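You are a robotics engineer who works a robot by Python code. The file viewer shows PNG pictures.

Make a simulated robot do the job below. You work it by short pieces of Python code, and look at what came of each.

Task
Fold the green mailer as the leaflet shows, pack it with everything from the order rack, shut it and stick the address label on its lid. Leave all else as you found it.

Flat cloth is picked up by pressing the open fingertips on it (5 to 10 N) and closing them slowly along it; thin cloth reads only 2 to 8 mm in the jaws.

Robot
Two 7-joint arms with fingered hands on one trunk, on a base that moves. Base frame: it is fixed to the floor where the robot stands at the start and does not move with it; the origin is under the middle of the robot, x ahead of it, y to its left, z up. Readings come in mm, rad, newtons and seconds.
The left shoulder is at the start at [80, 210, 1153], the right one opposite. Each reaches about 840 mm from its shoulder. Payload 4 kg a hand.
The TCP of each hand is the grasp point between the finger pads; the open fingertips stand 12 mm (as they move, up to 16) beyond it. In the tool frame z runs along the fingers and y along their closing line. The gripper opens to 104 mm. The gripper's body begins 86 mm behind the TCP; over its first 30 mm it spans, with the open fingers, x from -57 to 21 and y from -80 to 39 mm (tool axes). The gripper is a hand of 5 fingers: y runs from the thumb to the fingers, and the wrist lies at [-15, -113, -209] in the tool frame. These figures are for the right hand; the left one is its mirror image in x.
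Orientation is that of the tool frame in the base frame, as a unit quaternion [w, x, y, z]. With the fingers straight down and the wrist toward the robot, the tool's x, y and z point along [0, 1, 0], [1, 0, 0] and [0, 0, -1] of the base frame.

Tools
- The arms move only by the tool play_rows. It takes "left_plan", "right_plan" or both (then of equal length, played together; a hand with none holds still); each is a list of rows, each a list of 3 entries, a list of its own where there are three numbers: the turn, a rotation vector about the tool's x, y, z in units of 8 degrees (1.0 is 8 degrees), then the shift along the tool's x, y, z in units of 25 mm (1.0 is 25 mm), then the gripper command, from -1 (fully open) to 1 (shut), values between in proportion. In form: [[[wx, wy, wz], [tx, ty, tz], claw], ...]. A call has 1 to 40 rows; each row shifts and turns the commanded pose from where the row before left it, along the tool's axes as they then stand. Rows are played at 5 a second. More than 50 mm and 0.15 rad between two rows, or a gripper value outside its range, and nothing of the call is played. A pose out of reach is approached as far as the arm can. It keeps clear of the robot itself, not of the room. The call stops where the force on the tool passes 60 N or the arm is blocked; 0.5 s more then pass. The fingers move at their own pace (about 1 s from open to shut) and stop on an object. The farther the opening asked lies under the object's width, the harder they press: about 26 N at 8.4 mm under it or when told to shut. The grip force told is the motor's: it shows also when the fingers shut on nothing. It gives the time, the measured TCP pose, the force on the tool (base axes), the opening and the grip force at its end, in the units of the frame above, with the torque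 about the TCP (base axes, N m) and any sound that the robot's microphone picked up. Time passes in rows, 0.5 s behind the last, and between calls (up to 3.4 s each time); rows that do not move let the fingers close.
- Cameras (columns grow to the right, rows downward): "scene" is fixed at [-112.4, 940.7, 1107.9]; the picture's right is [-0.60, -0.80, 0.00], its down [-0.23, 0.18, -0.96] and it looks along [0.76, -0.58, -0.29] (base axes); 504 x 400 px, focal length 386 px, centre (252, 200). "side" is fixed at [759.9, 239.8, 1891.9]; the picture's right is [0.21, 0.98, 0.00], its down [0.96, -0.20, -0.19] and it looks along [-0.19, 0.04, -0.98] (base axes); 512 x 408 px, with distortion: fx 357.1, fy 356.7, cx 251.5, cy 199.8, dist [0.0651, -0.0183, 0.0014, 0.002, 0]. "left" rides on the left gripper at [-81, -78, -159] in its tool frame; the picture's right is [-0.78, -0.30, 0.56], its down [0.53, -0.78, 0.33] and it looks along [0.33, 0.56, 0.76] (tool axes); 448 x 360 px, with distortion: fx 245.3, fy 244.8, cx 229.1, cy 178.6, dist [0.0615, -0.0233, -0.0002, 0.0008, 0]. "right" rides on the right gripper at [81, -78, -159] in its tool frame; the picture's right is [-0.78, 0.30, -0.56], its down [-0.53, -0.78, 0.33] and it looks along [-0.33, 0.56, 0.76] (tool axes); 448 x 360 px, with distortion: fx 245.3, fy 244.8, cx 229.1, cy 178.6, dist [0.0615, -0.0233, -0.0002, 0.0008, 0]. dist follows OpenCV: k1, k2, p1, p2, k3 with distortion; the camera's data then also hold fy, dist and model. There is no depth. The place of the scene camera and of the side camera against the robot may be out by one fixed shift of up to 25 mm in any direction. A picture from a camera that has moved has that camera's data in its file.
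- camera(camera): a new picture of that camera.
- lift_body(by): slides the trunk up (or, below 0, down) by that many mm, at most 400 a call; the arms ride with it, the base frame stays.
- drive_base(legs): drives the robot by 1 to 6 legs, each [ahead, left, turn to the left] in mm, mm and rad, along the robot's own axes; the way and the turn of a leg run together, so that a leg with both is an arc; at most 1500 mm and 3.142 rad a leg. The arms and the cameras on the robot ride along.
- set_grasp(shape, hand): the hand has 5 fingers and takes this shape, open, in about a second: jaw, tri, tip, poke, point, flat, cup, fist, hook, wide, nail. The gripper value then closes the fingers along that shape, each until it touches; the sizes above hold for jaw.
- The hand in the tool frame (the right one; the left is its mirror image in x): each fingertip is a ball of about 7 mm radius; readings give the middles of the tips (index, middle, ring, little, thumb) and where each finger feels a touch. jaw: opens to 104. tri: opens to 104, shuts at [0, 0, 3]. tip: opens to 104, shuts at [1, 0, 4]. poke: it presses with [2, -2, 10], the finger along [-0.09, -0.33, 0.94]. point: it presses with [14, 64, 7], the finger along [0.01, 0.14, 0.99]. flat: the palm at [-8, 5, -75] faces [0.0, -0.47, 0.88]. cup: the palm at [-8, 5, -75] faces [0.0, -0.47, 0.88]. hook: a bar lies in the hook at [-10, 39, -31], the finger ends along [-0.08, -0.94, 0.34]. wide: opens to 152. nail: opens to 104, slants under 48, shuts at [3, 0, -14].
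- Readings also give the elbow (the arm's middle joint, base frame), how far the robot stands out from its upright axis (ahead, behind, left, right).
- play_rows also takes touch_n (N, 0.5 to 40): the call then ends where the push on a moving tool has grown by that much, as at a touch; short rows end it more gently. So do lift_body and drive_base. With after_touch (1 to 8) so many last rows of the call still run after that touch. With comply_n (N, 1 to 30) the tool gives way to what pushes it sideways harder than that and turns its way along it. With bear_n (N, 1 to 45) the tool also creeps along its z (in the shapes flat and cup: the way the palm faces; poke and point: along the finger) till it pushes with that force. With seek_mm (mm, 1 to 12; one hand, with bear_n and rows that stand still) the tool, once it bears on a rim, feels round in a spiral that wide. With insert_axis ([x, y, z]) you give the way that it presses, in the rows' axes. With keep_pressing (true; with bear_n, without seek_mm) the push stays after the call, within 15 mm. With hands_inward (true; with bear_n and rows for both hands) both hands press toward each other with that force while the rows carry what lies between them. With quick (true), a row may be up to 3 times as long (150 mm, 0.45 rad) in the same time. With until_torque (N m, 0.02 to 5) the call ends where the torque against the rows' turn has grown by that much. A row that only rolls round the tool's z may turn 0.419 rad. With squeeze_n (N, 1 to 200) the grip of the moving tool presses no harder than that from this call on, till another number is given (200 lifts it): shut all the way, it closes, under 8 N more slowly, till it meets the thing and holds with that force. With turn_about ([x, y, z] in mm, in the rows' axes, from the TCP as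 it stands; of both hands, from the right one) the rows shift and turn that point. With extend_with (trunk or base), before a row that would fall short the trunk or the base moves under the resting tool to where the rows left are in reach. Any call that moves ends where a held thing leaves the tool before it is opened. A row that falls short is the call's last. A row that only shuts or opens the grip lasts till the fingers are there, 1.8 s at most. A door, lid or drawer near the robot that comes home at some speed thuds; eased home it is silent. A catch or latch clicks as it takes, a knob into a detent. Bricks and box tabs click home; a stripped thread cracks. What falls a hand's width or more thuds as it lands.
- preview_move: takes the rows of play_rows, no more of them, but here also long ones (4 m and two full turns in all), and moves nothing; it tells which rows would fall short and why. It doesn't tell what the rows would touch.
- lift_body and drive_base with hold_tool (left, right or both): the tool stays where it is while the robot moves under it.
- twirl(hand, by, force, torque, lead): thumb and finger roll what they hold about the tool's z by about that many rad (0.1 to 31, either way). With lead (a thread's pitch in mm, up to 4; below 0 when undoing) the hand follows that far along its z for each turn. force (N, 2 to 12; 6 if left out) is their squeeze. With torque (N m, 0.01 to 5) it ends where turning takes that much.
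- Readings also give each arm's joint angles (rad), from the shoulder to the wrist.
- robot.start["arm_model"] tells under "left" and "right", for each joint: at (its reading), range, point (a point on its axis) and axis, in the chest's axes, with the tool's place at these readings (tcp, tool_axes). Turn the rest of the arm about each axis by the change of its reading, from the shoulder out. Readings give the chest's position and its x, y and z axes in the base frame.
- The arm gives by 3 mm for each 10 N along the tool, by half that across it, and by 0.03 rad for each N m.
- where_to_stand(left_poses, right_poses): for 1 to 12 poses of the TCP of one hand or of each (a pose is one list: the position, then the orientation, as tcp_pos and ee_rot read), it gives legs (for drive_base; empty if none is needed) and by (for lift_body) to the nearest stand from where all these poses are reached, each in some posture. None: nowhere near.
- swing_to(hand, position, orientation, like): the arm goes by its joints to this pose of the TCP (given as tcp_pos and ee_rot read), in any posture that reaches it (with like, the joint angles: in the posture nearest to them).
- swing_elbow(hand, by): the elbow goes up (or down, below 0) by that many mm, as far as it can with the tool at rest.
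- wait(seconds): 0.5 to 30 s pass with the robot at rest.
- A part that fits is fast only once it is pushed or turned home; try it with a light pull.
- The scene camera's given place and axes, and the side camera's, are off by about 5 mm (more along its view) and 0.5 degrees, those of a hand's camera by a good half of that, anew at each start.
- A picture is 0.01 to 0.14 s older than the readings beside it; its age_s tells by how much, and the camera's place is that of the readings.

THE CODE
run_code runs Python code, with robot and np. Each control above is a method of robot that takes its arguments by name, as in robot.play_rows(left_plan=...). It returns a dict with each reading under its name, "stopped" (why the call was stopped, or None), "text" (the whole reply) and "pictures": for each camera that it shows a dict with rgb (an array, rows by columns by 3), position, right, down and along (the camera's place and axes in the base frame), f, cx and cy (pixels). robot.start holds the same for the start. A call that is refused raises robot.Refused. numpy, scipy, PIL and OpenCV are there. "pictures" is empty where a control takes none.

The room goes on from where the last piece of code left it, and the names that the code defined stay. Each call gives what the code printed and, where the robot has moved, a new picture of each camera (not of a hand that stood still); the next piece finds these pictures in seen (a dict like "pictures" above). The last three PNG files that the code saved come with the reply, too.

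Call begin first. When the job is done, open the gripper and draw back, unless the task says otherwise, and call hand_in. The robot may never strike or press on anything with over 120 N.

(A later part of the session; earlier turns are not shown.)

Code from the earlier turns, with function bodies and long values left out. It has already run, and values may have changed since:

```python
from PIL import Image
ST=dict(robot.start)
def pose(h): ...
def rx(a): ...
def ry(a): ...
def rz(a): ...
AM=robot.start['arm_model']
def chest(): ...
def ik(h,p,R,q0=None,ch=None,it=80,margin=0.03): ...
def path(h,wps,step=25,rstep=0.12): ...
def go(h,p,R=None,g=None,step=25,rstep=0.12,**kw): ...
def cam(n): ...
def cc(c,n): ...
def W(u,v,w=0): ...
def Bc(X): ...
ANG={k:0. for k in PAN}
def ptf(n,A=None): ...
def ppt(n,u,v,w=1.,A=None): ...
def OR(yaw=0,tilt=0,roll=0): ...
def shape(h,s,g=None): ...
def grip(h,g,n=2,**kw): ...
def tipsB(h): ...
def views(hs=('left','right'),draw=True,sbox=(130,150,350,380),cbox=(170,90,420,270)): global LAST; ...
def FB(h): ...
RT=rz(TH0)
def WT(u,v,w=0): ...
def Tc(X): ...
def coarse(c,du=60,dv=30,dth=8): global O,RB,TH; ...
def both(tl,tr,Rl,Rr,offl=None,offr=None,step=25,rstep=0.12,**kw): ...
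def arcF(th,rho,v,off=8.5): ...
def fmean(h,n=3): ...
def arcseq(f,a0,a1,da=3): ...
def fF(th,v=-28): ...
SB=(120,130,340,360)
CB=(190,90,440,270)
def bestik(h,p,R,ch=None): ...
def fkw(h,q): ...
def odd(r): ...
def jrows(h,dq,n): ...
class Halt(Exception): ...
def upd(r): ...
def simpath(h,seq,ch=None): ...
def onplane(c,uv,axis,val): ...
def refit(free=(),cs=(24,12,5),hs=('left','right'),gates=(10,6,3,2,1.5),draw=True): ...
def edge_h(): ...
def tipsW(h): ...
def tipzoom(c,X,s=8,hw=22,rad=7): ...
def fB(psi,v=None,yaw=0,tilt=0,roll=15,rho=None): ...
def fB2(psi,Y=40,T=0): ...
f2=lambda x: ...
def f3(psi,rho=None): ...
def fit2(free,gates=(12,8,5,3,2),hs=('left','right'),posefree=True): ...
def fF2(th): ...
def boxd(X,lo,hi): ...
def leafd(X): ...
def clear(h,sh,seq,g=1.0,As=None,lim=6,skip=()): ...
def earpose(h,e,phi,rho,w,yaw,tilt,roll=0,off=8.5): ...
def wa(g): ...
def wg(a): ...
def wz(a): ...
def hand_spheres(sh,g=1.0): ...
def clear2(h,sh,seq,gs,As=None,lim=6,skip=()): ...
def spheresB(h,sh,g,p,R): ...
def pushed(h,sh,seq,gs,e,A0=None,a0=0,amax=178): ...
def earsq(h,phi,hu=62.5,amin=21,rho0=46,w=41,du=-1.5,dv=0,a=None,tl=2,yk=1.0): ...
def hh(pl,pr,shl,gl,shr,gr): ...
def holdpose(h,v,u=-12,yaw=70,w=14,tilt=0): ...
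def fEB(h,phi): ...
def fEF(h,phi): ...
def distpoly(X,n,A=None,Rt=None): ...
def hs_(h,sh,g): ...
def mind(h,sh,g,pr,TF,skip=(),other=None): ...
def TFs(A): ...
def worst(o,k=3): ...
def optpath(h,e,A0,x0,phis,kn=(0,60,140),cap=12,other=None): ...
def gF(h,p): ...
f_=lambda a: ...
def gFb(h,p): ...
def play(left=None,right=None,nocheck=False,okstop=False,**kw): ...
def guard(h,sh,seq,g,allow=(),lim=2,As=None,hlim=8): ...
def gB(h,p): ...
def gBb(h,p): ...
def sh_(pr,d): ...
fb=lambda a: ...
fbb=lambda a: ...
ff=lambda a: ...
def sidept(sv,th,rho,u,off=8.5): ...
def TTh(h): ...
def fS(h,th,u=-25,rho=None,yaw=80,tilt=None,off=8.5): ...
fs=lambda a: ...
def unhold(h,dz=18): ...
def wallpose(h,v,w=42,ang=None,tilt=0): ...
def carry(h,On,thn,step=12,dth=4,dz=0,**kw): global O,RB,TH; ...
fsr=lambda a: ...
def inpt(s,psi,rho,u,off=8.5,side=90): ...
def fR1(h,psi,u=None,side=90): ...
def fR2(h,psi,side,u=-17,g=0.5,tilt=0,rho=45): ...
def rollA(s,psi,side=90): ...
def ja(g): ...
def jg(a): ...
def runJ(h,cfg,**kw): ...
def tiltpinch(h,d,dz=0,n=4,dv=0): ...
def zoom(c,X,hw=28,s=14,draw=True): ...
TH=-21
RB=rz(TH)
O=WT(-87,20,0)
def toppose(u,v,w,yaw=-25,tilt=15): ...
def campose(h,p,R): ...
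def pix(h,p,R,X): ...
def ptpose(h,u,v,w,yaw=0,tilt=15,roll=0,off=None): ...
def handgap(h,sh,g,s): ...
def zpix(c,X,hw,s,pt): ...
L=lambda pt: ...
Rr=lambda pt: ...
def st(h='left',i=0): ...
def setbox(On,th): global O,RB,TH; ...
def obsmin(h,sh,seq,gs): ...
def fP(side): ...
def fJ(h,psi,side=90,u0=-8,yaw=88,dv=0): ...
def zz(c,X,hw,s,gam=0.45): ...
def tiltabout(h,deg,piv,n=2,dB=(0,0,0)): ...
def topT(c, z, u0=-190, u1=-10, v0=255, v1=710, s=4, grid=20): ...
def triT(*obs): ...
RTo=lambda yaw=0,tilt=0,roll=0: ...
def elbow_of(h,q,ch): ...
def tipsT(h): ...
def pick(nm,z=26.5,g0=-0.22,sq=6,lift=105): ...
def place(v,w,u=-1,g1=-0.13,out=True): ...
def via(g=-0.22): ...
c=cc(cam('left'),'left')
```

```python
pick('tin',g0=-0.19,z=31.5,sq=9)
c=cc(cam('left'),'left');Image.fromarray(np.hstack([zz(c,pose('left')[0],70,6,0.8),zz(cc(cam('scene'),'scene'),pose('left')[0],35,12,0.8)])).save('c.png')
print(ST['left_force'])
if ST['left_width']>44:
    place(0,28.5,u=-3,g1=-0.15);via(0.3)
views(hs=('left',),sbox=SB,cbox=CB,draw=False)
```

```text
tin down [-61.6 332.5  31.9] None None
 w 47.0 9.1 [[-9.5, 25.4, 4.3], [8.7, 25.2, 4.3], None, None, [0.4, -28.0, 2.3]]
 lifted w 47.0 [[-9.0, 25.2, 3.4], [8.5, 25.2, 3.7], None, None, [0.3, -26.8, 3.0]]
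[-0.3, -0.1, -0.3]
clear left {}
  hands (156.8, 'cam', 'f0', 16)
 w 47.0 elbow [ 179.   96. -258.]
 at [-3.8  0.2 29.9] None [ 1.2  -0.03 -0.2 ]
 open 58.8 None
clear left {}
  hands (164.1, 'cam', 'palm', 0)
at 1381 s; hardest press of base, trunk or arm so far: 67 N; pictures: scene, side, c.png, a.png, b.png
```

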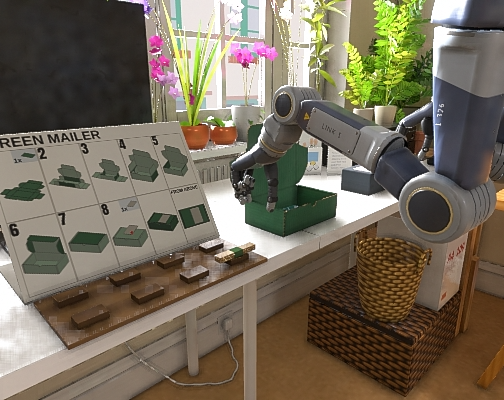

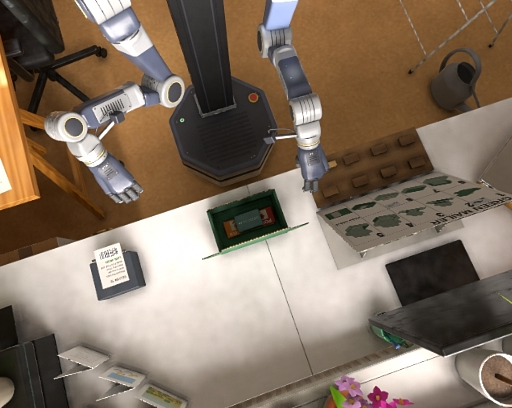

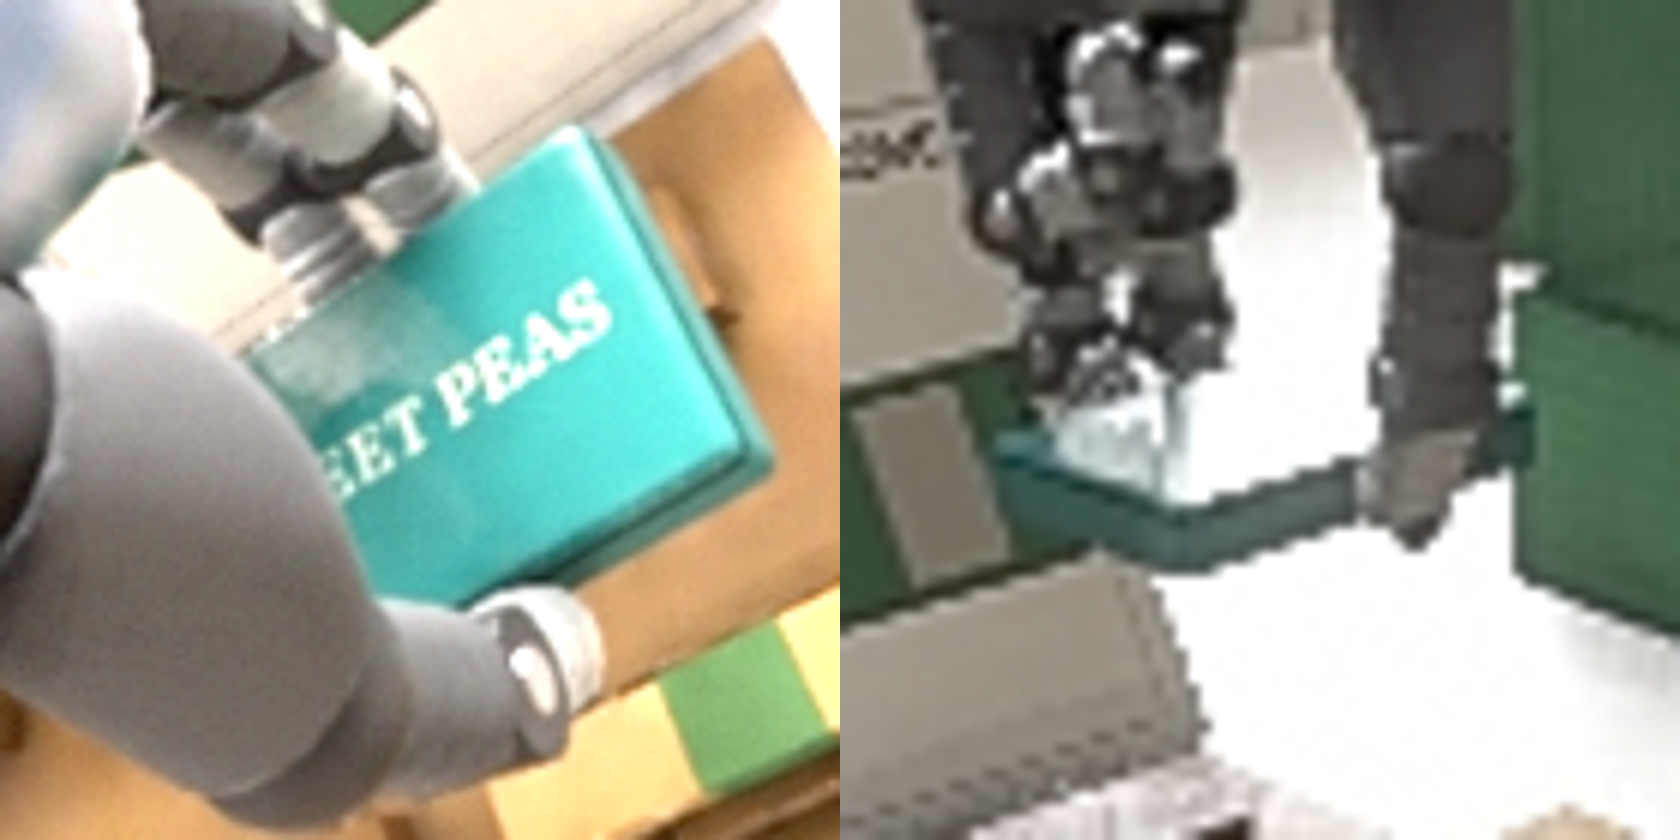

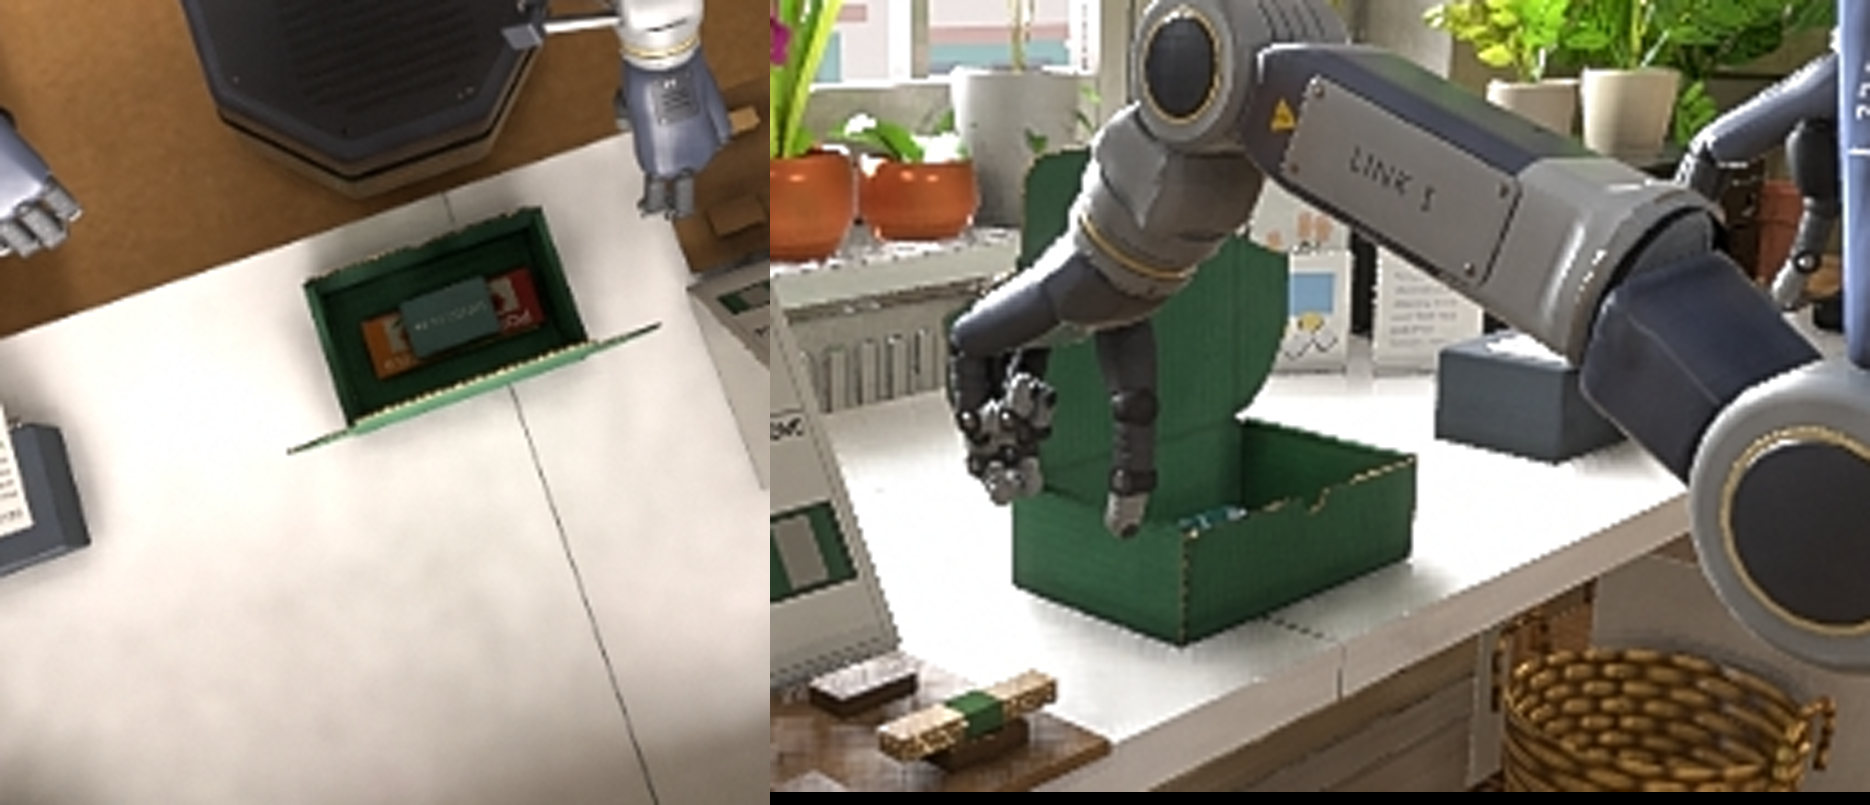

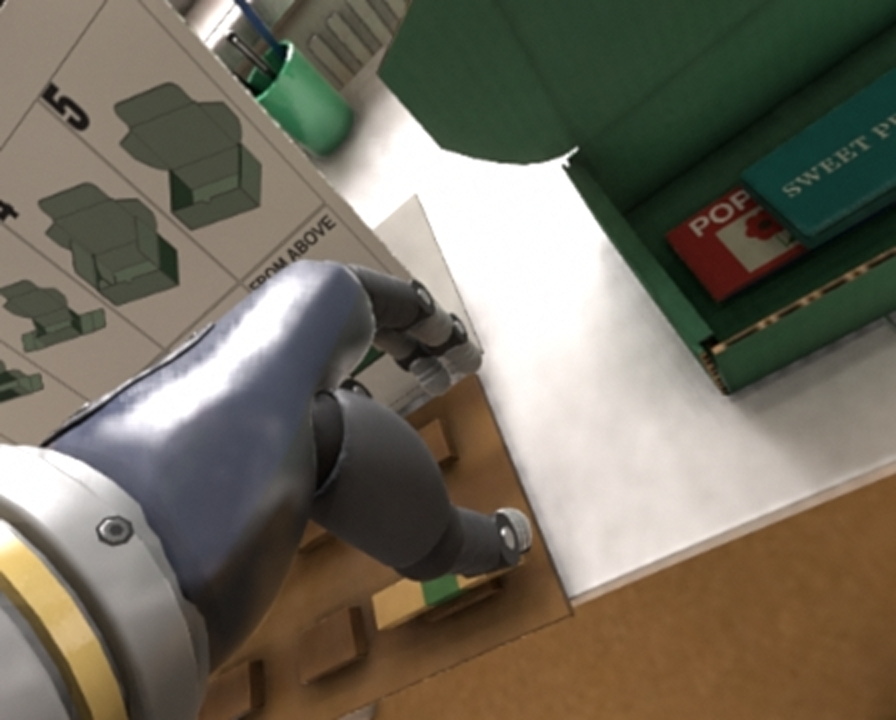

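```python
pick('bundle',g0=0.3,z=30,sq=7)
c=cc(cam('left'),'left');Image.fromarray(np.hstack([zz(c,pose('left')[0],70,6,0.8),zz(cc(cam('scene'),'scene'),pose('left')[0],35,12,0.8)])).save('c.png')
if ST['left_width']>10:
    place(0,43,u=0,g1=0.42);via(0.42)
refit(free=('front','back','lid'),hs=('left',),cs=None,gates=(6,4,3,2,1.5))
```

```text
bundle down [-141.5  332.6   28.9] None None
 w 16.7 6.8 [[-9.6, 6.6, 5.3], [7.4, 7.8, 6.7], None, None, [0.8, -13.9, 4.4]]
 lifted w 13.7 [[-9.3, 4.6, 4.3], [9.4, 5.2, 4.2], None, None, [-1.0, -12.3, 4.1]]
clear left {}
  hands (159.1, 'cam', 'f0', 17)
 w 14.7 elbow [ 181.   93. -253.]
stopped: stopped in row 5 (left hand): the force on the tool changed by as much as was asked; the commanded pose now lies on the row's line, as far along as the tool got
 at [ 0.2  0.1 44.6] stopped in row 5 (left hand): the force on the tool changed by as much as was asked; the commanded pose now lies on the row's line, as far along as the tool got [-0.2   0.93 -0.8 ]
 open 31.4 None
clear left {}
  hands (165.3, 'cam', 'palm', 0)
fit [612.39 272.71   6.81] {'front': 84.4, 'back': 88.6, 'lid': -0.7} rms 0.58 [476, 429, 341]
T [-50.37  53.45   0.  ] 6.809125722378225
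at 1401 s; hardest press of base, trunk or arm so far: 67 N; pictures: scene, left, side, c.png, a.png, b.png
```

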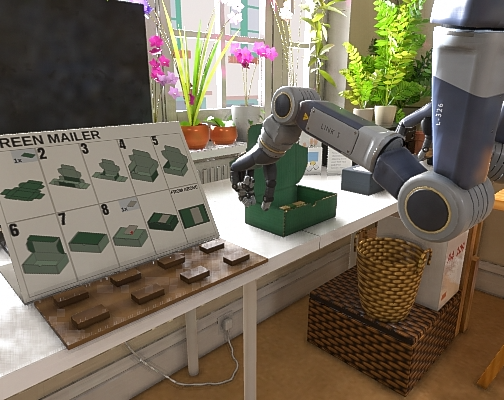

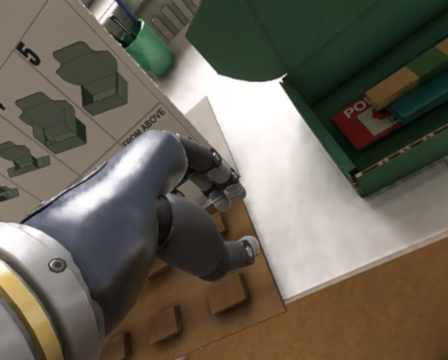

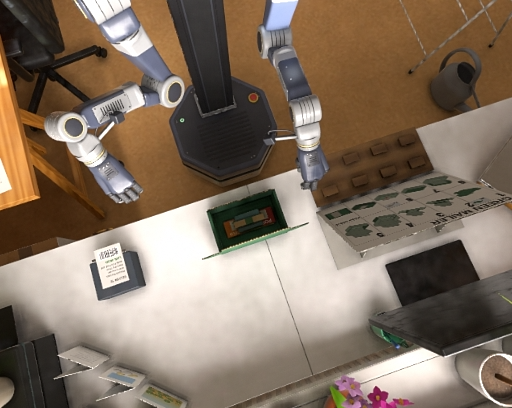

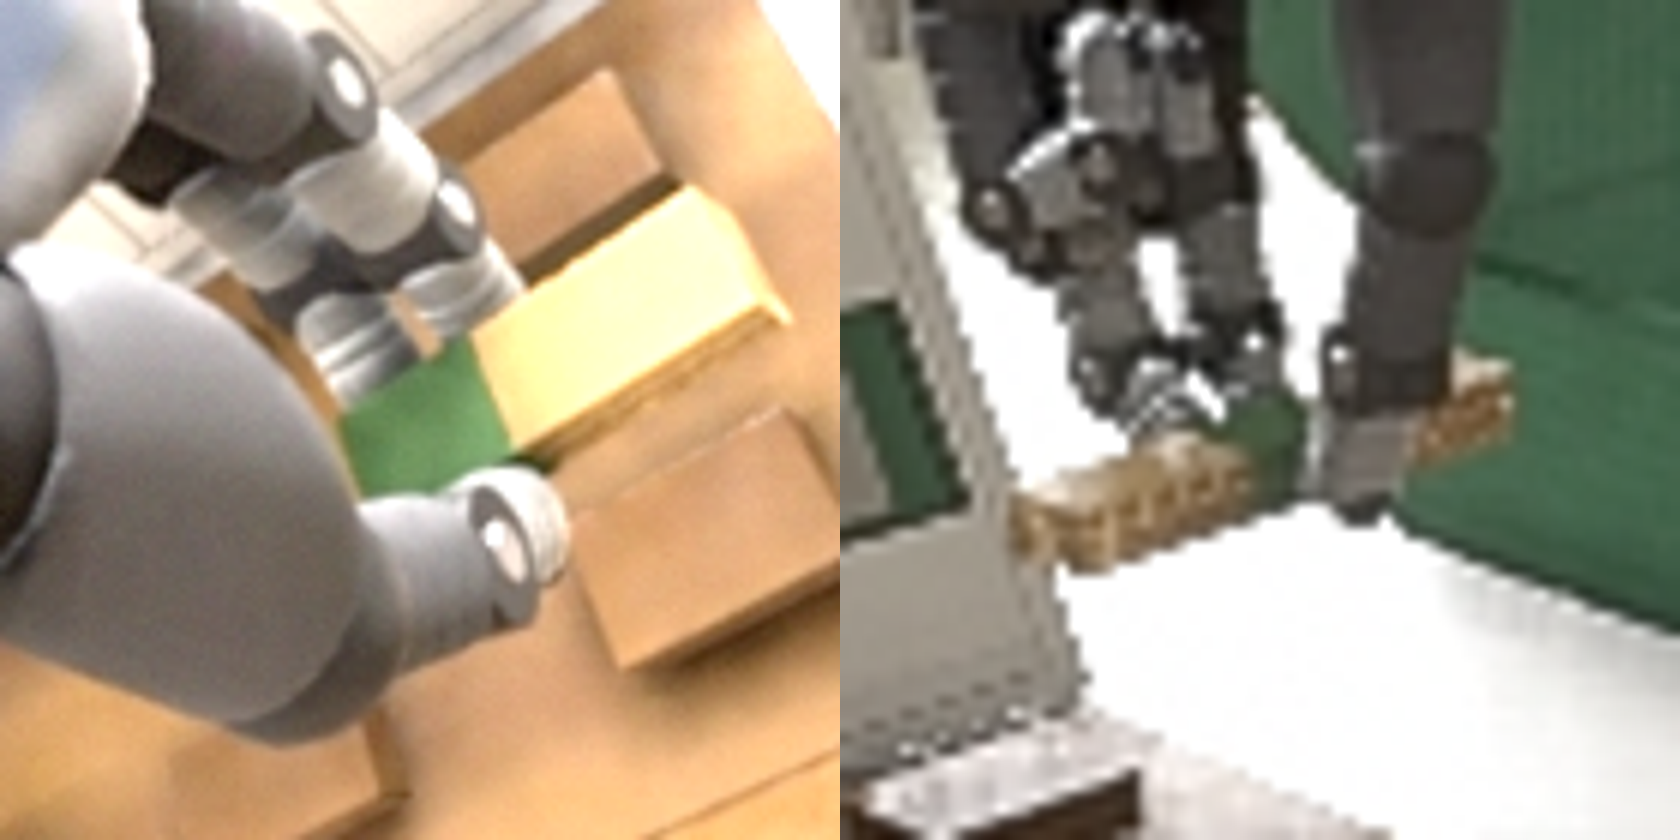

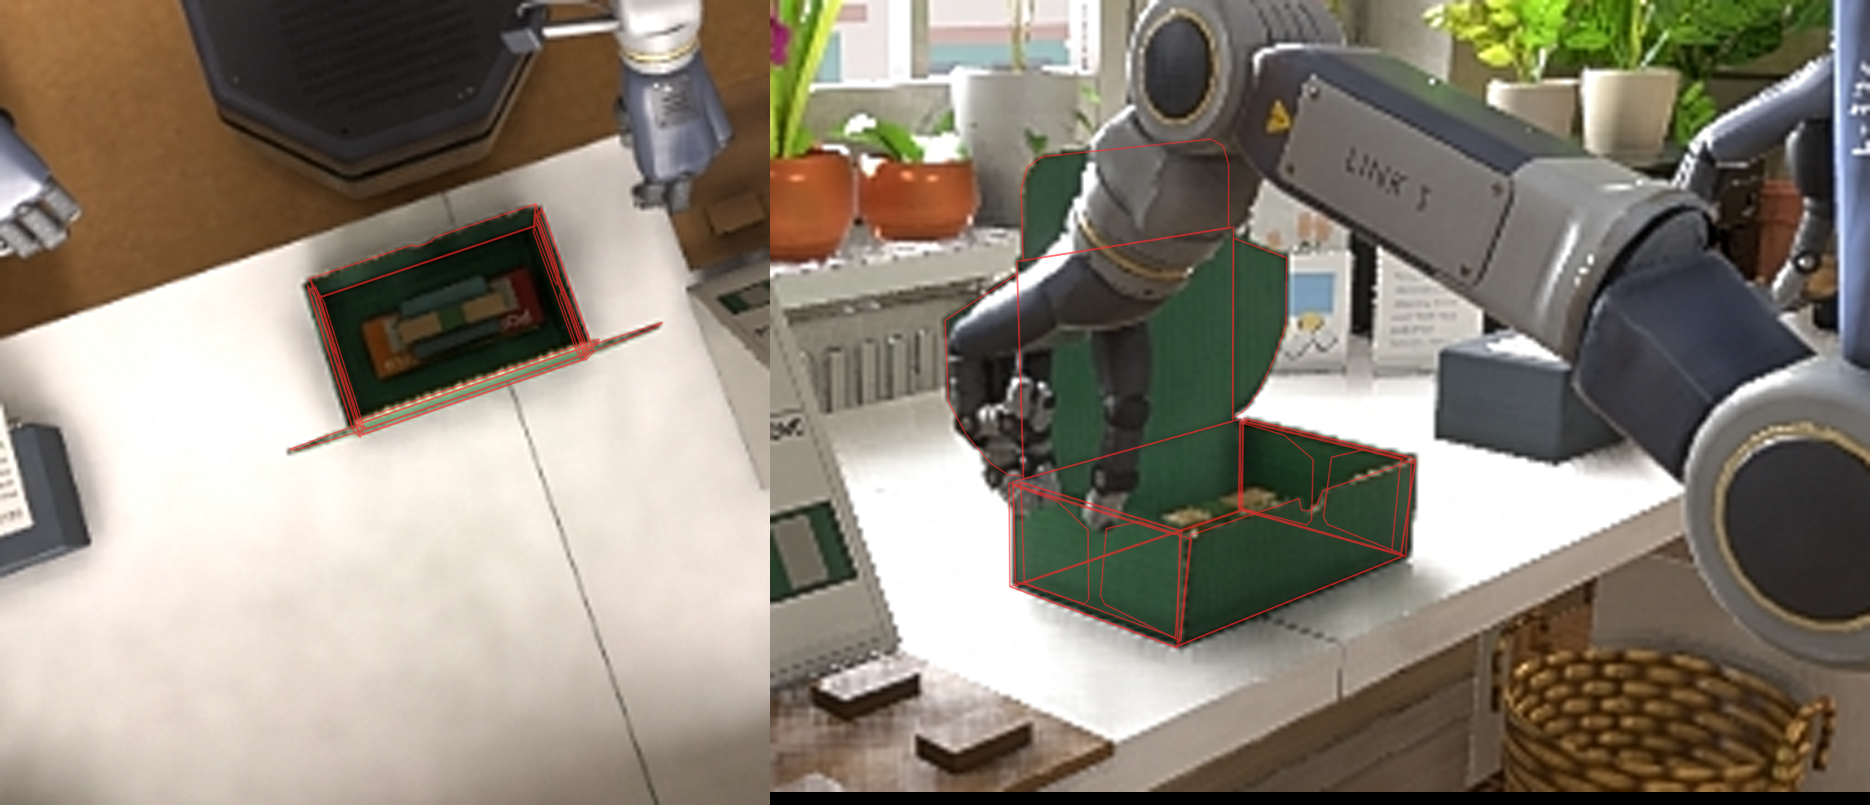

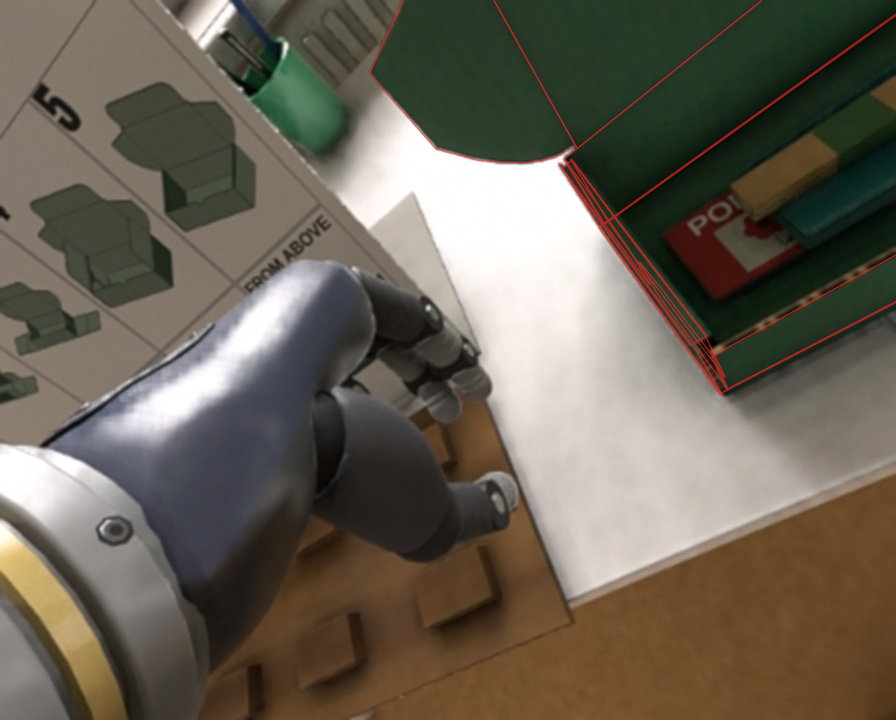

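```python
def AT(**k): return {**ANG,**k}
def tuckpt(tau,d,v,off=0): return ppt('tuck',257.7+d,v,1.4+off,AT(tuck=tau))
def dustpt(h,dl,d,s,off=0):
    sv=1 if h=='left' else -1;n='dust'+h[0].upper()
    return ppt(n,129.7+s,sv*(95.2+d),1.4+off,AT(**{n:dl}))
def fT1(tau,v=-15,d=43,k=0.58):
    R=OR(0,k*tau);return (W(*tuckpt(tau,d,v))-R@[0,0,3.5],R)
def fT2(tau,v=-15,d=42,tilt=0):
    Pt=tuckpt(tau,d,v,-8.5);R=OR(0,tilt);y=RB.T@R[:,1]
    P0=ppt('lid',129.7+100,v,1.4-8.8);n=ptf('lid')[0][:,2]
    L=((P0-Pt)@n)/(y@n);Pf=Pt+L*y
    return (W(*((Pt+Pf)/2))-R@[0,0,3.3],R),jg(L/2)
def SIDE(h,phi,pitch=0):
    # hand horizontal, pointing at the box centre line, turned phi towards the front; pitch>0: from above
    sv=1 if h=='left' else -1
    return OR(-sv*(90-phi),0)@rx(0)@np.eye(3) if False else RB@rz(sv*phi)@np.array([[0,1,0],[0,0,-sv],[-sv,0,0.]])@ry(sv*pitch)
print(SIDE('left',0).round(2),np.linalg.det(SIDE('left',0)),np.linalg.det(SIDE('right',0)));print((RB.T@SIDE('left',50,20)).round(2),(RB.T@SIDE('right',50,20)).round(2))
def fD1(h,dl,d=42,s=80,k=0.55,pitch=15):
    R=SIDE(h,k*dl,pitch);return (W(*dustpt(h,dl,d,s))-R@[0,0,3.5],R)
def fD2(h,dl,d=43,s=75,phi=10,pitch=15):
    Pt=dustpt(h,dl,d,s,-8.5);R=SIDE(h,phi,pitch);y=RB.T@R[:,1]
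    P0=ppt('lid',129.7+s,0,1.4-8.8);n=ptf('lid')[0][:,2]
    L=((P0-Pt)@n)/(y@n);Pf=Pt+L*y
    return (W(*((Pt+Pf)/2))-R@[0,0,3.3],R),jg(L/2)
O_s,TH_s=O.copy(),TH;c0,C0=chest()
def reach(h,poses,ch,q0=None):
    q=np.array(q0 if q0 is not None else ([-0.4,0.5,0.2,1.1,0.2,-1.0,-0.3] if h=='left' else ST['right_joint angles']));out=[]
    rg=np.array(AM[h]['range'])
    for p,R in poses:
        q,e1,e2=ik(h,p,R,q0=q,ch=ch,it=200);m=np.minimum(q-rg[:,0],rg[:,1]-q)
        out.append((round(float(q[5]),2),'j%d %.2f'%(m.argmin()+1,m.min()),int(e1),int(e2)))
    return out
setbox(WT(-60,-20,0),7)
for du,dz in ((0,0),(0,80),(0,-100),(50,-60)):
    ch=(c0+RT@[du,-134,dz],C0);print(du,dz)
    print(' hold',reach('left',[(W(-15,104,35),OR(-98))],ch))
    print(' T1',reach('right',[fT1(t) for t in (0,50,95)],ch));print(' T2',reach('right',[fT2(t)[0] for t in (50,90,150)],ch))
    print(' D1',reach('left',[fD1('left',t) for t in (0,50,95)],ch));print(' D2',reach('left',[fD2('left',t)[0] for t in (50,90,140)],ch))
setbox(O_s,TH_s)
```

```text
[[ 0.    0.99  0.12]
 [ 0.    0.12 -0.99]
 [-1.    0.    0.  ]] 1.0000000000000002 1.0000000000000002
[[-0.26  0.64  0.72]
 [ 0.22  0.77 -0.6 ]
 [-0.94  0.   -0.34]] [[ 0.26  0.64  0.72]
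 [ 0.22 -0.77  0.6 ]
 [ 0.94  0.   -0.34]]
0 0
 hold [(-1.53, 'j6 0.48', 0, 0)]
 T1 [(-1.29, 'j6 0.71', 0, 0), (-0.81, 'j1 0.79', 0, 0), (-0.46, 'j1 0.57', 0, 0)]
 T2 [(-1.29, 'j6 0.72', 0, 0), (-1.25, 'j6 0.76', 0, 0), (-1.14, 'j6 0.86', 0, 0)]
 D1 [(-1.31, 'j4 0.59', 0, 0), (-0.68, 'j4 1.26', 0, 0), (0.28, 'j5 0.96', 0, 0)]
 D2 [(-1.14, 'j6 0.86', 0, 0), (-1.09, 'j6 0.92', 0, 0), (-1.0, 'j4 0.96', 0, 0)]
0 80
 hold [(-1.21, 'j4 0.03', 2, 0)]
 T1 [(-1.09, 'j6 0.92', 0, 0), (-0.58, 'j1 0.70', 0, 0), (-0.57, 'j5 0.55', 0, 0)]
 T2 [(-1.09, 'j6 0.92', 0, 0), (-1.04, 'j6 0.97', 0, 0), (-0.92, 'j4 0.95', 0, 0)]
 D1 [(-1.17, 'j4 0.03', 5, 0), (-0.72, 'j4 0.93', 0, 0), (-0.24, 'j5 0.26', 0, 0)]
 D2 [(-1.1, 'j4 0.45', 0, 0), (-1.06, 'j4 0.55', 0, 0), (-0.98, 'j4 0.56', 0, 0)]
0 -100
 hold [(-1.79, 'j6 0.22', 0, 0)]
 T1 [(-1.51, 'j6 0.50', 0, 0), (-1.08, 'j4 0.88', 0, 0), (-0.51, 'j1 0.72', 0, 0)]
 T2 [(-1.51, 'j6 0.49', 0, 0), (-1.49, 'j6 0.52', 0, 0), (-1.4, 'j6 0.61', 0, 0)]
 D1 [(-1.43, 'j6 0.58', 0, 0), (-0.82, 'j4 0.97', 0, 0), (-0.48, 'j1 0.82', 0, 0)]
 D2 [(-1.24, 'j6 0.77', 0, 0), (-1.19, 'j6 0.82', 0, 0), (-1.09, 'j6 0.92', 0, 0)]
50 -60
 hold [(-1.78, 'j6 0.22', 0, 0)]
 T1 [(-1.53, 'j6 0.47', 0, 0), (-1.07, 'j4 0.75', 0, 0), (-0.67, 'j1 0.55', 0, 0)]
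 T2 [(-1.53, 'j6 0.48', 0, 0), (-1.5, 'j6 0.51', 0, 0), (-1.39, 'j6 0.61', 0, 0)]
 D1 [(-1.44, 'j6 0.57', 0, 0), (-0.66, 'j4 0.91', 0, 0), (-0.34, 'j4 0.80', 0, 0)]
 D2 [(-1.21, 'j6 0.80', 0, 0), (-1.13, 'j6 0.87', 0, 0), (-1.02, 'j6 0.99', 0, 0)]
at 1401 s; hardest press of base, trunk or arm so far: 67 N; pictures: none, as the robot has not moved
```

```python
go('left',WT(-170,330,170),RTo(-30),quiet=True)
p,R=pose('right');go('right',WT(-240,-90,190),RTo(10),quiet=True)
r=upd(robot.drive_base(legs=[[0,-134,0]]));print(r['stopped'],Tc(np.array(ST['chest position'])),ST['robot x, y, heading'])
r=upd(robot.lift_body(by=-30));print(Tc(np.array(ST['chest position'])),Tc(pose('left')[0]),Tc(pose('right')[0]))
shape('left','jaw');grip('left',0.45,3)
s=(W(-18,104,36),OR(-97))
seq=path('left',[(s[0]+[0,0,85],s[1])]);print(simpath('left',seq));guard('left','jaw',seq,0.45,lim=4)
play(left=seq,quiet=True)
refit(free=('front','back','lid'),cs=None,gates=(6,4,3,2,1.5))
```

```text
None [-620.09  -26.02  502.8 ] [52.2, 125.2, 0.123]
[-617.78  -24.39  475.9 ] [-169.76  197.76  139.6 ] [-239.41 -225.    161.6 ]
(np.float64(-1.7138403088578986), np.float64(0.0811987958539846), np.float64(0.10012041917842512), array([ 0.  ,  0.89,  0.37,  0.86,  0.34, -1.92, -1.83]))
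clear left {}
  hands (289.9, 'cam', 'cam', 0)
fit [612.71 270.99   6.53] {'front': 84.6, 'back': 91.5, 'lid': -4.5} rms 0.73 [422, 463, 444, 175]
T [-50.27  51.7    0.  ] 6.5328662748622275
at 1413 s; hardest press of base, trunk or arm so far: 67 N; pictures: scene, right, left, side, a.png, b.png
```

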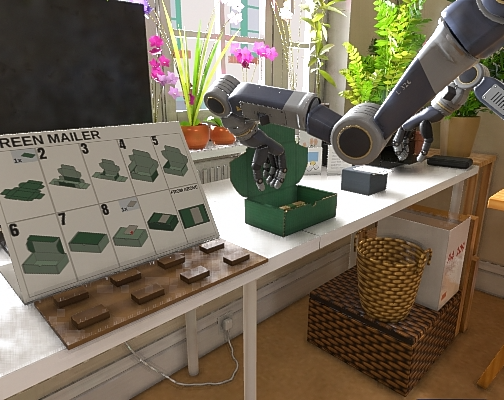

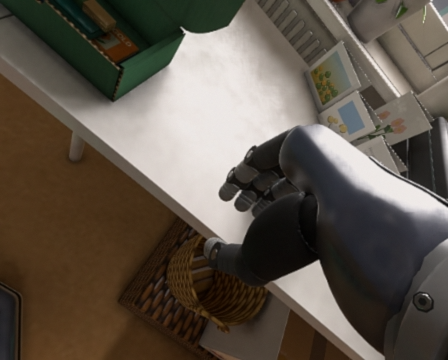

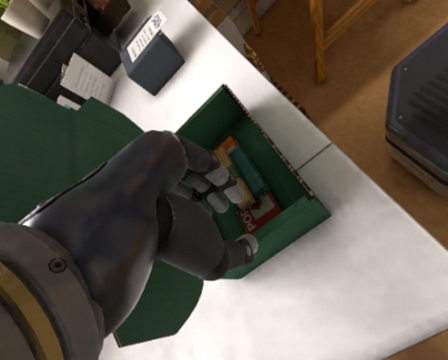

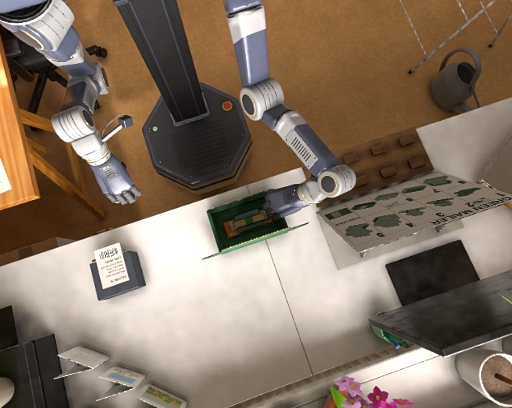

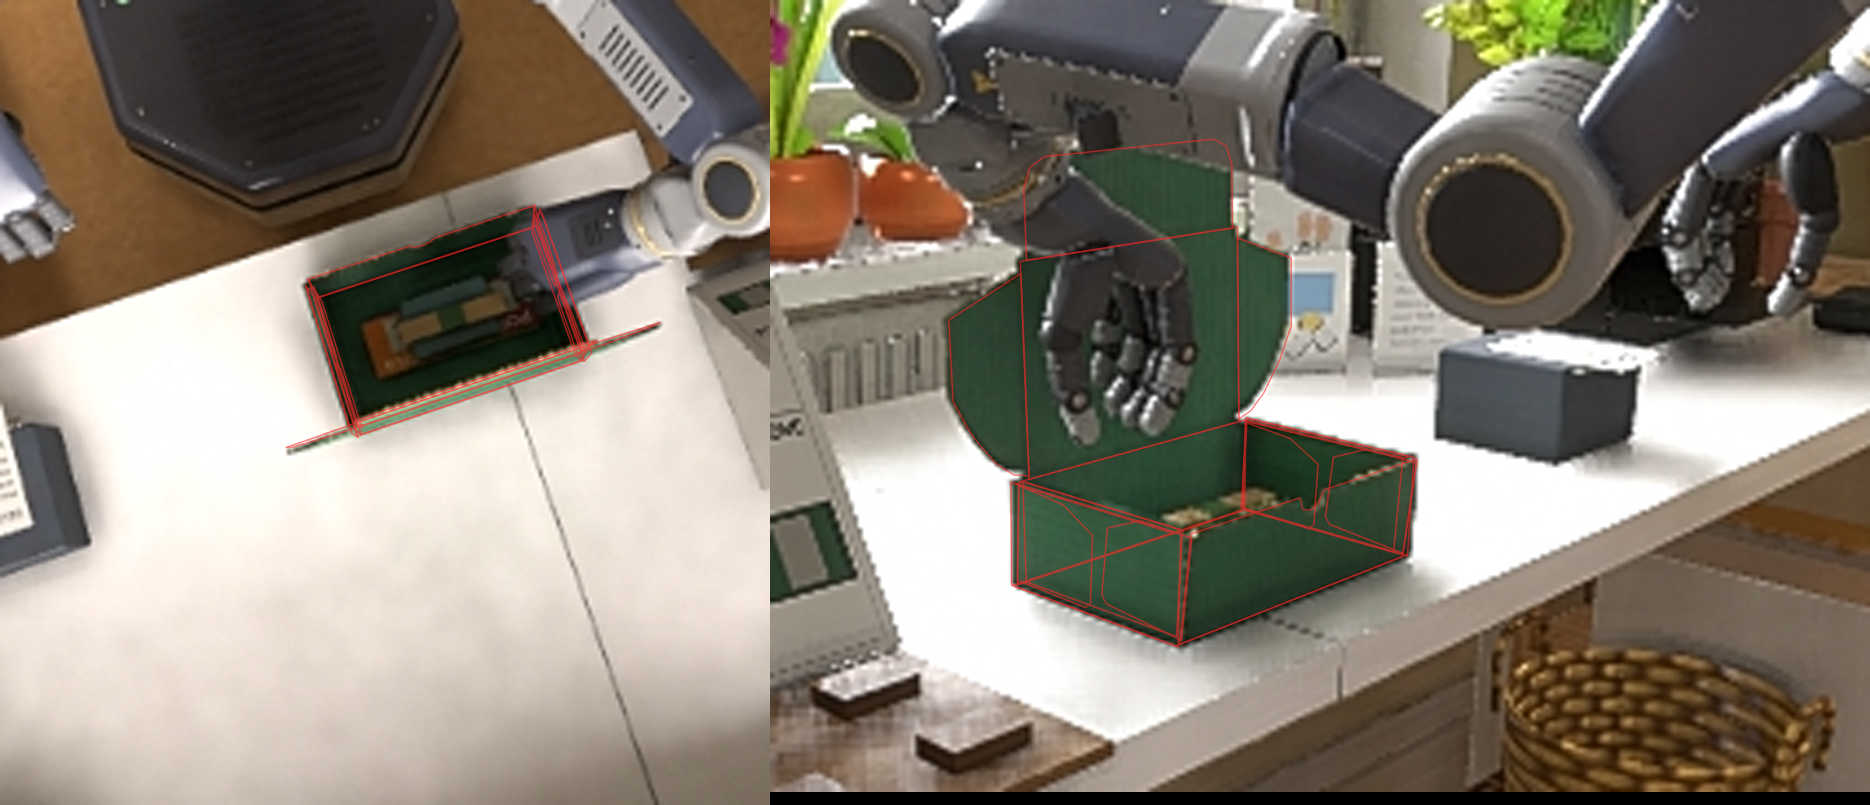

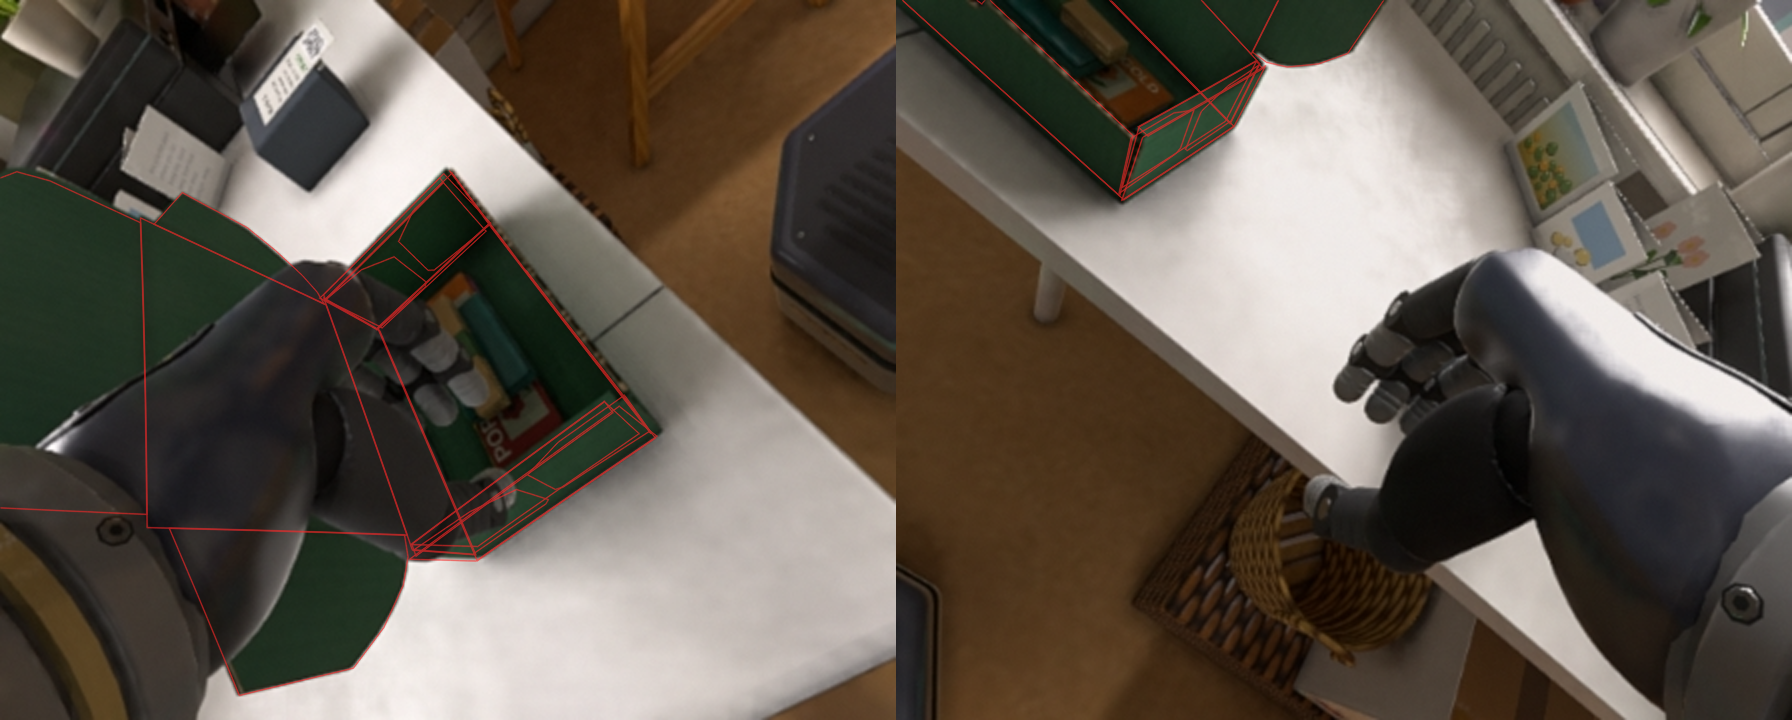

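```python
ANG.update(back=88.5,lid=-0.7)
s=(W(-18,104,38),OR(-97))
seq=path('left',[s],step=12);guard('left','jaw',seq,0.45,lim=2)
play(left=seq,quiet=True,touch_n=4)
grip('left',1,4,squeeze_n=22);print(ST['left_width'],FB('left'),ST.get('left_touch'))
refit(cs=None,gates=(6,4,3,2,1.5))
carry('left',WT(-55,-22,0),9,quiet=True,step=8)
refit(free=('front','back'),cs=None,gates=(8,6,4,3,2,1.5));print(FB('left'),tipsB('left').round(1))
```

```text
clear left {}
  hands (343.6, 'f0', 'f0', 0)
1.4 [1.11 0.88 0.9 ] [[-9.7, 3.4, 4.9], [9.9, 0.3, 2.7], [27.1, -1.4, 0.9], None, [-1.0, -6.0, 2.2]]
fit [609.3  270.05   5.43] {} rms 0.59 [458, 412, 404, 250]
T [-53.76  51.19   0.  ] 5.432750813715853
fit [627.6  197.35  11.2 ] {'front': 89.7, 'back': 91.0} rms 0.69 [321, 243, 271, 80]
T [-44.46 -23.2    0.  ] 11.20382581329408
[0.49 1.43 1.  ] [[-27.5  96.9  33.9]
 [-14.5  96.9  34.6]
 [  0.9  97.8  38.1]
 [ 15.7  94.8  50.5]
 [-24.7 115.7  33.8]]
at 1421 s; hardest press of base, trunk or arm so far: 67 N; pictures: scene, left, side, a.png, b.png
```

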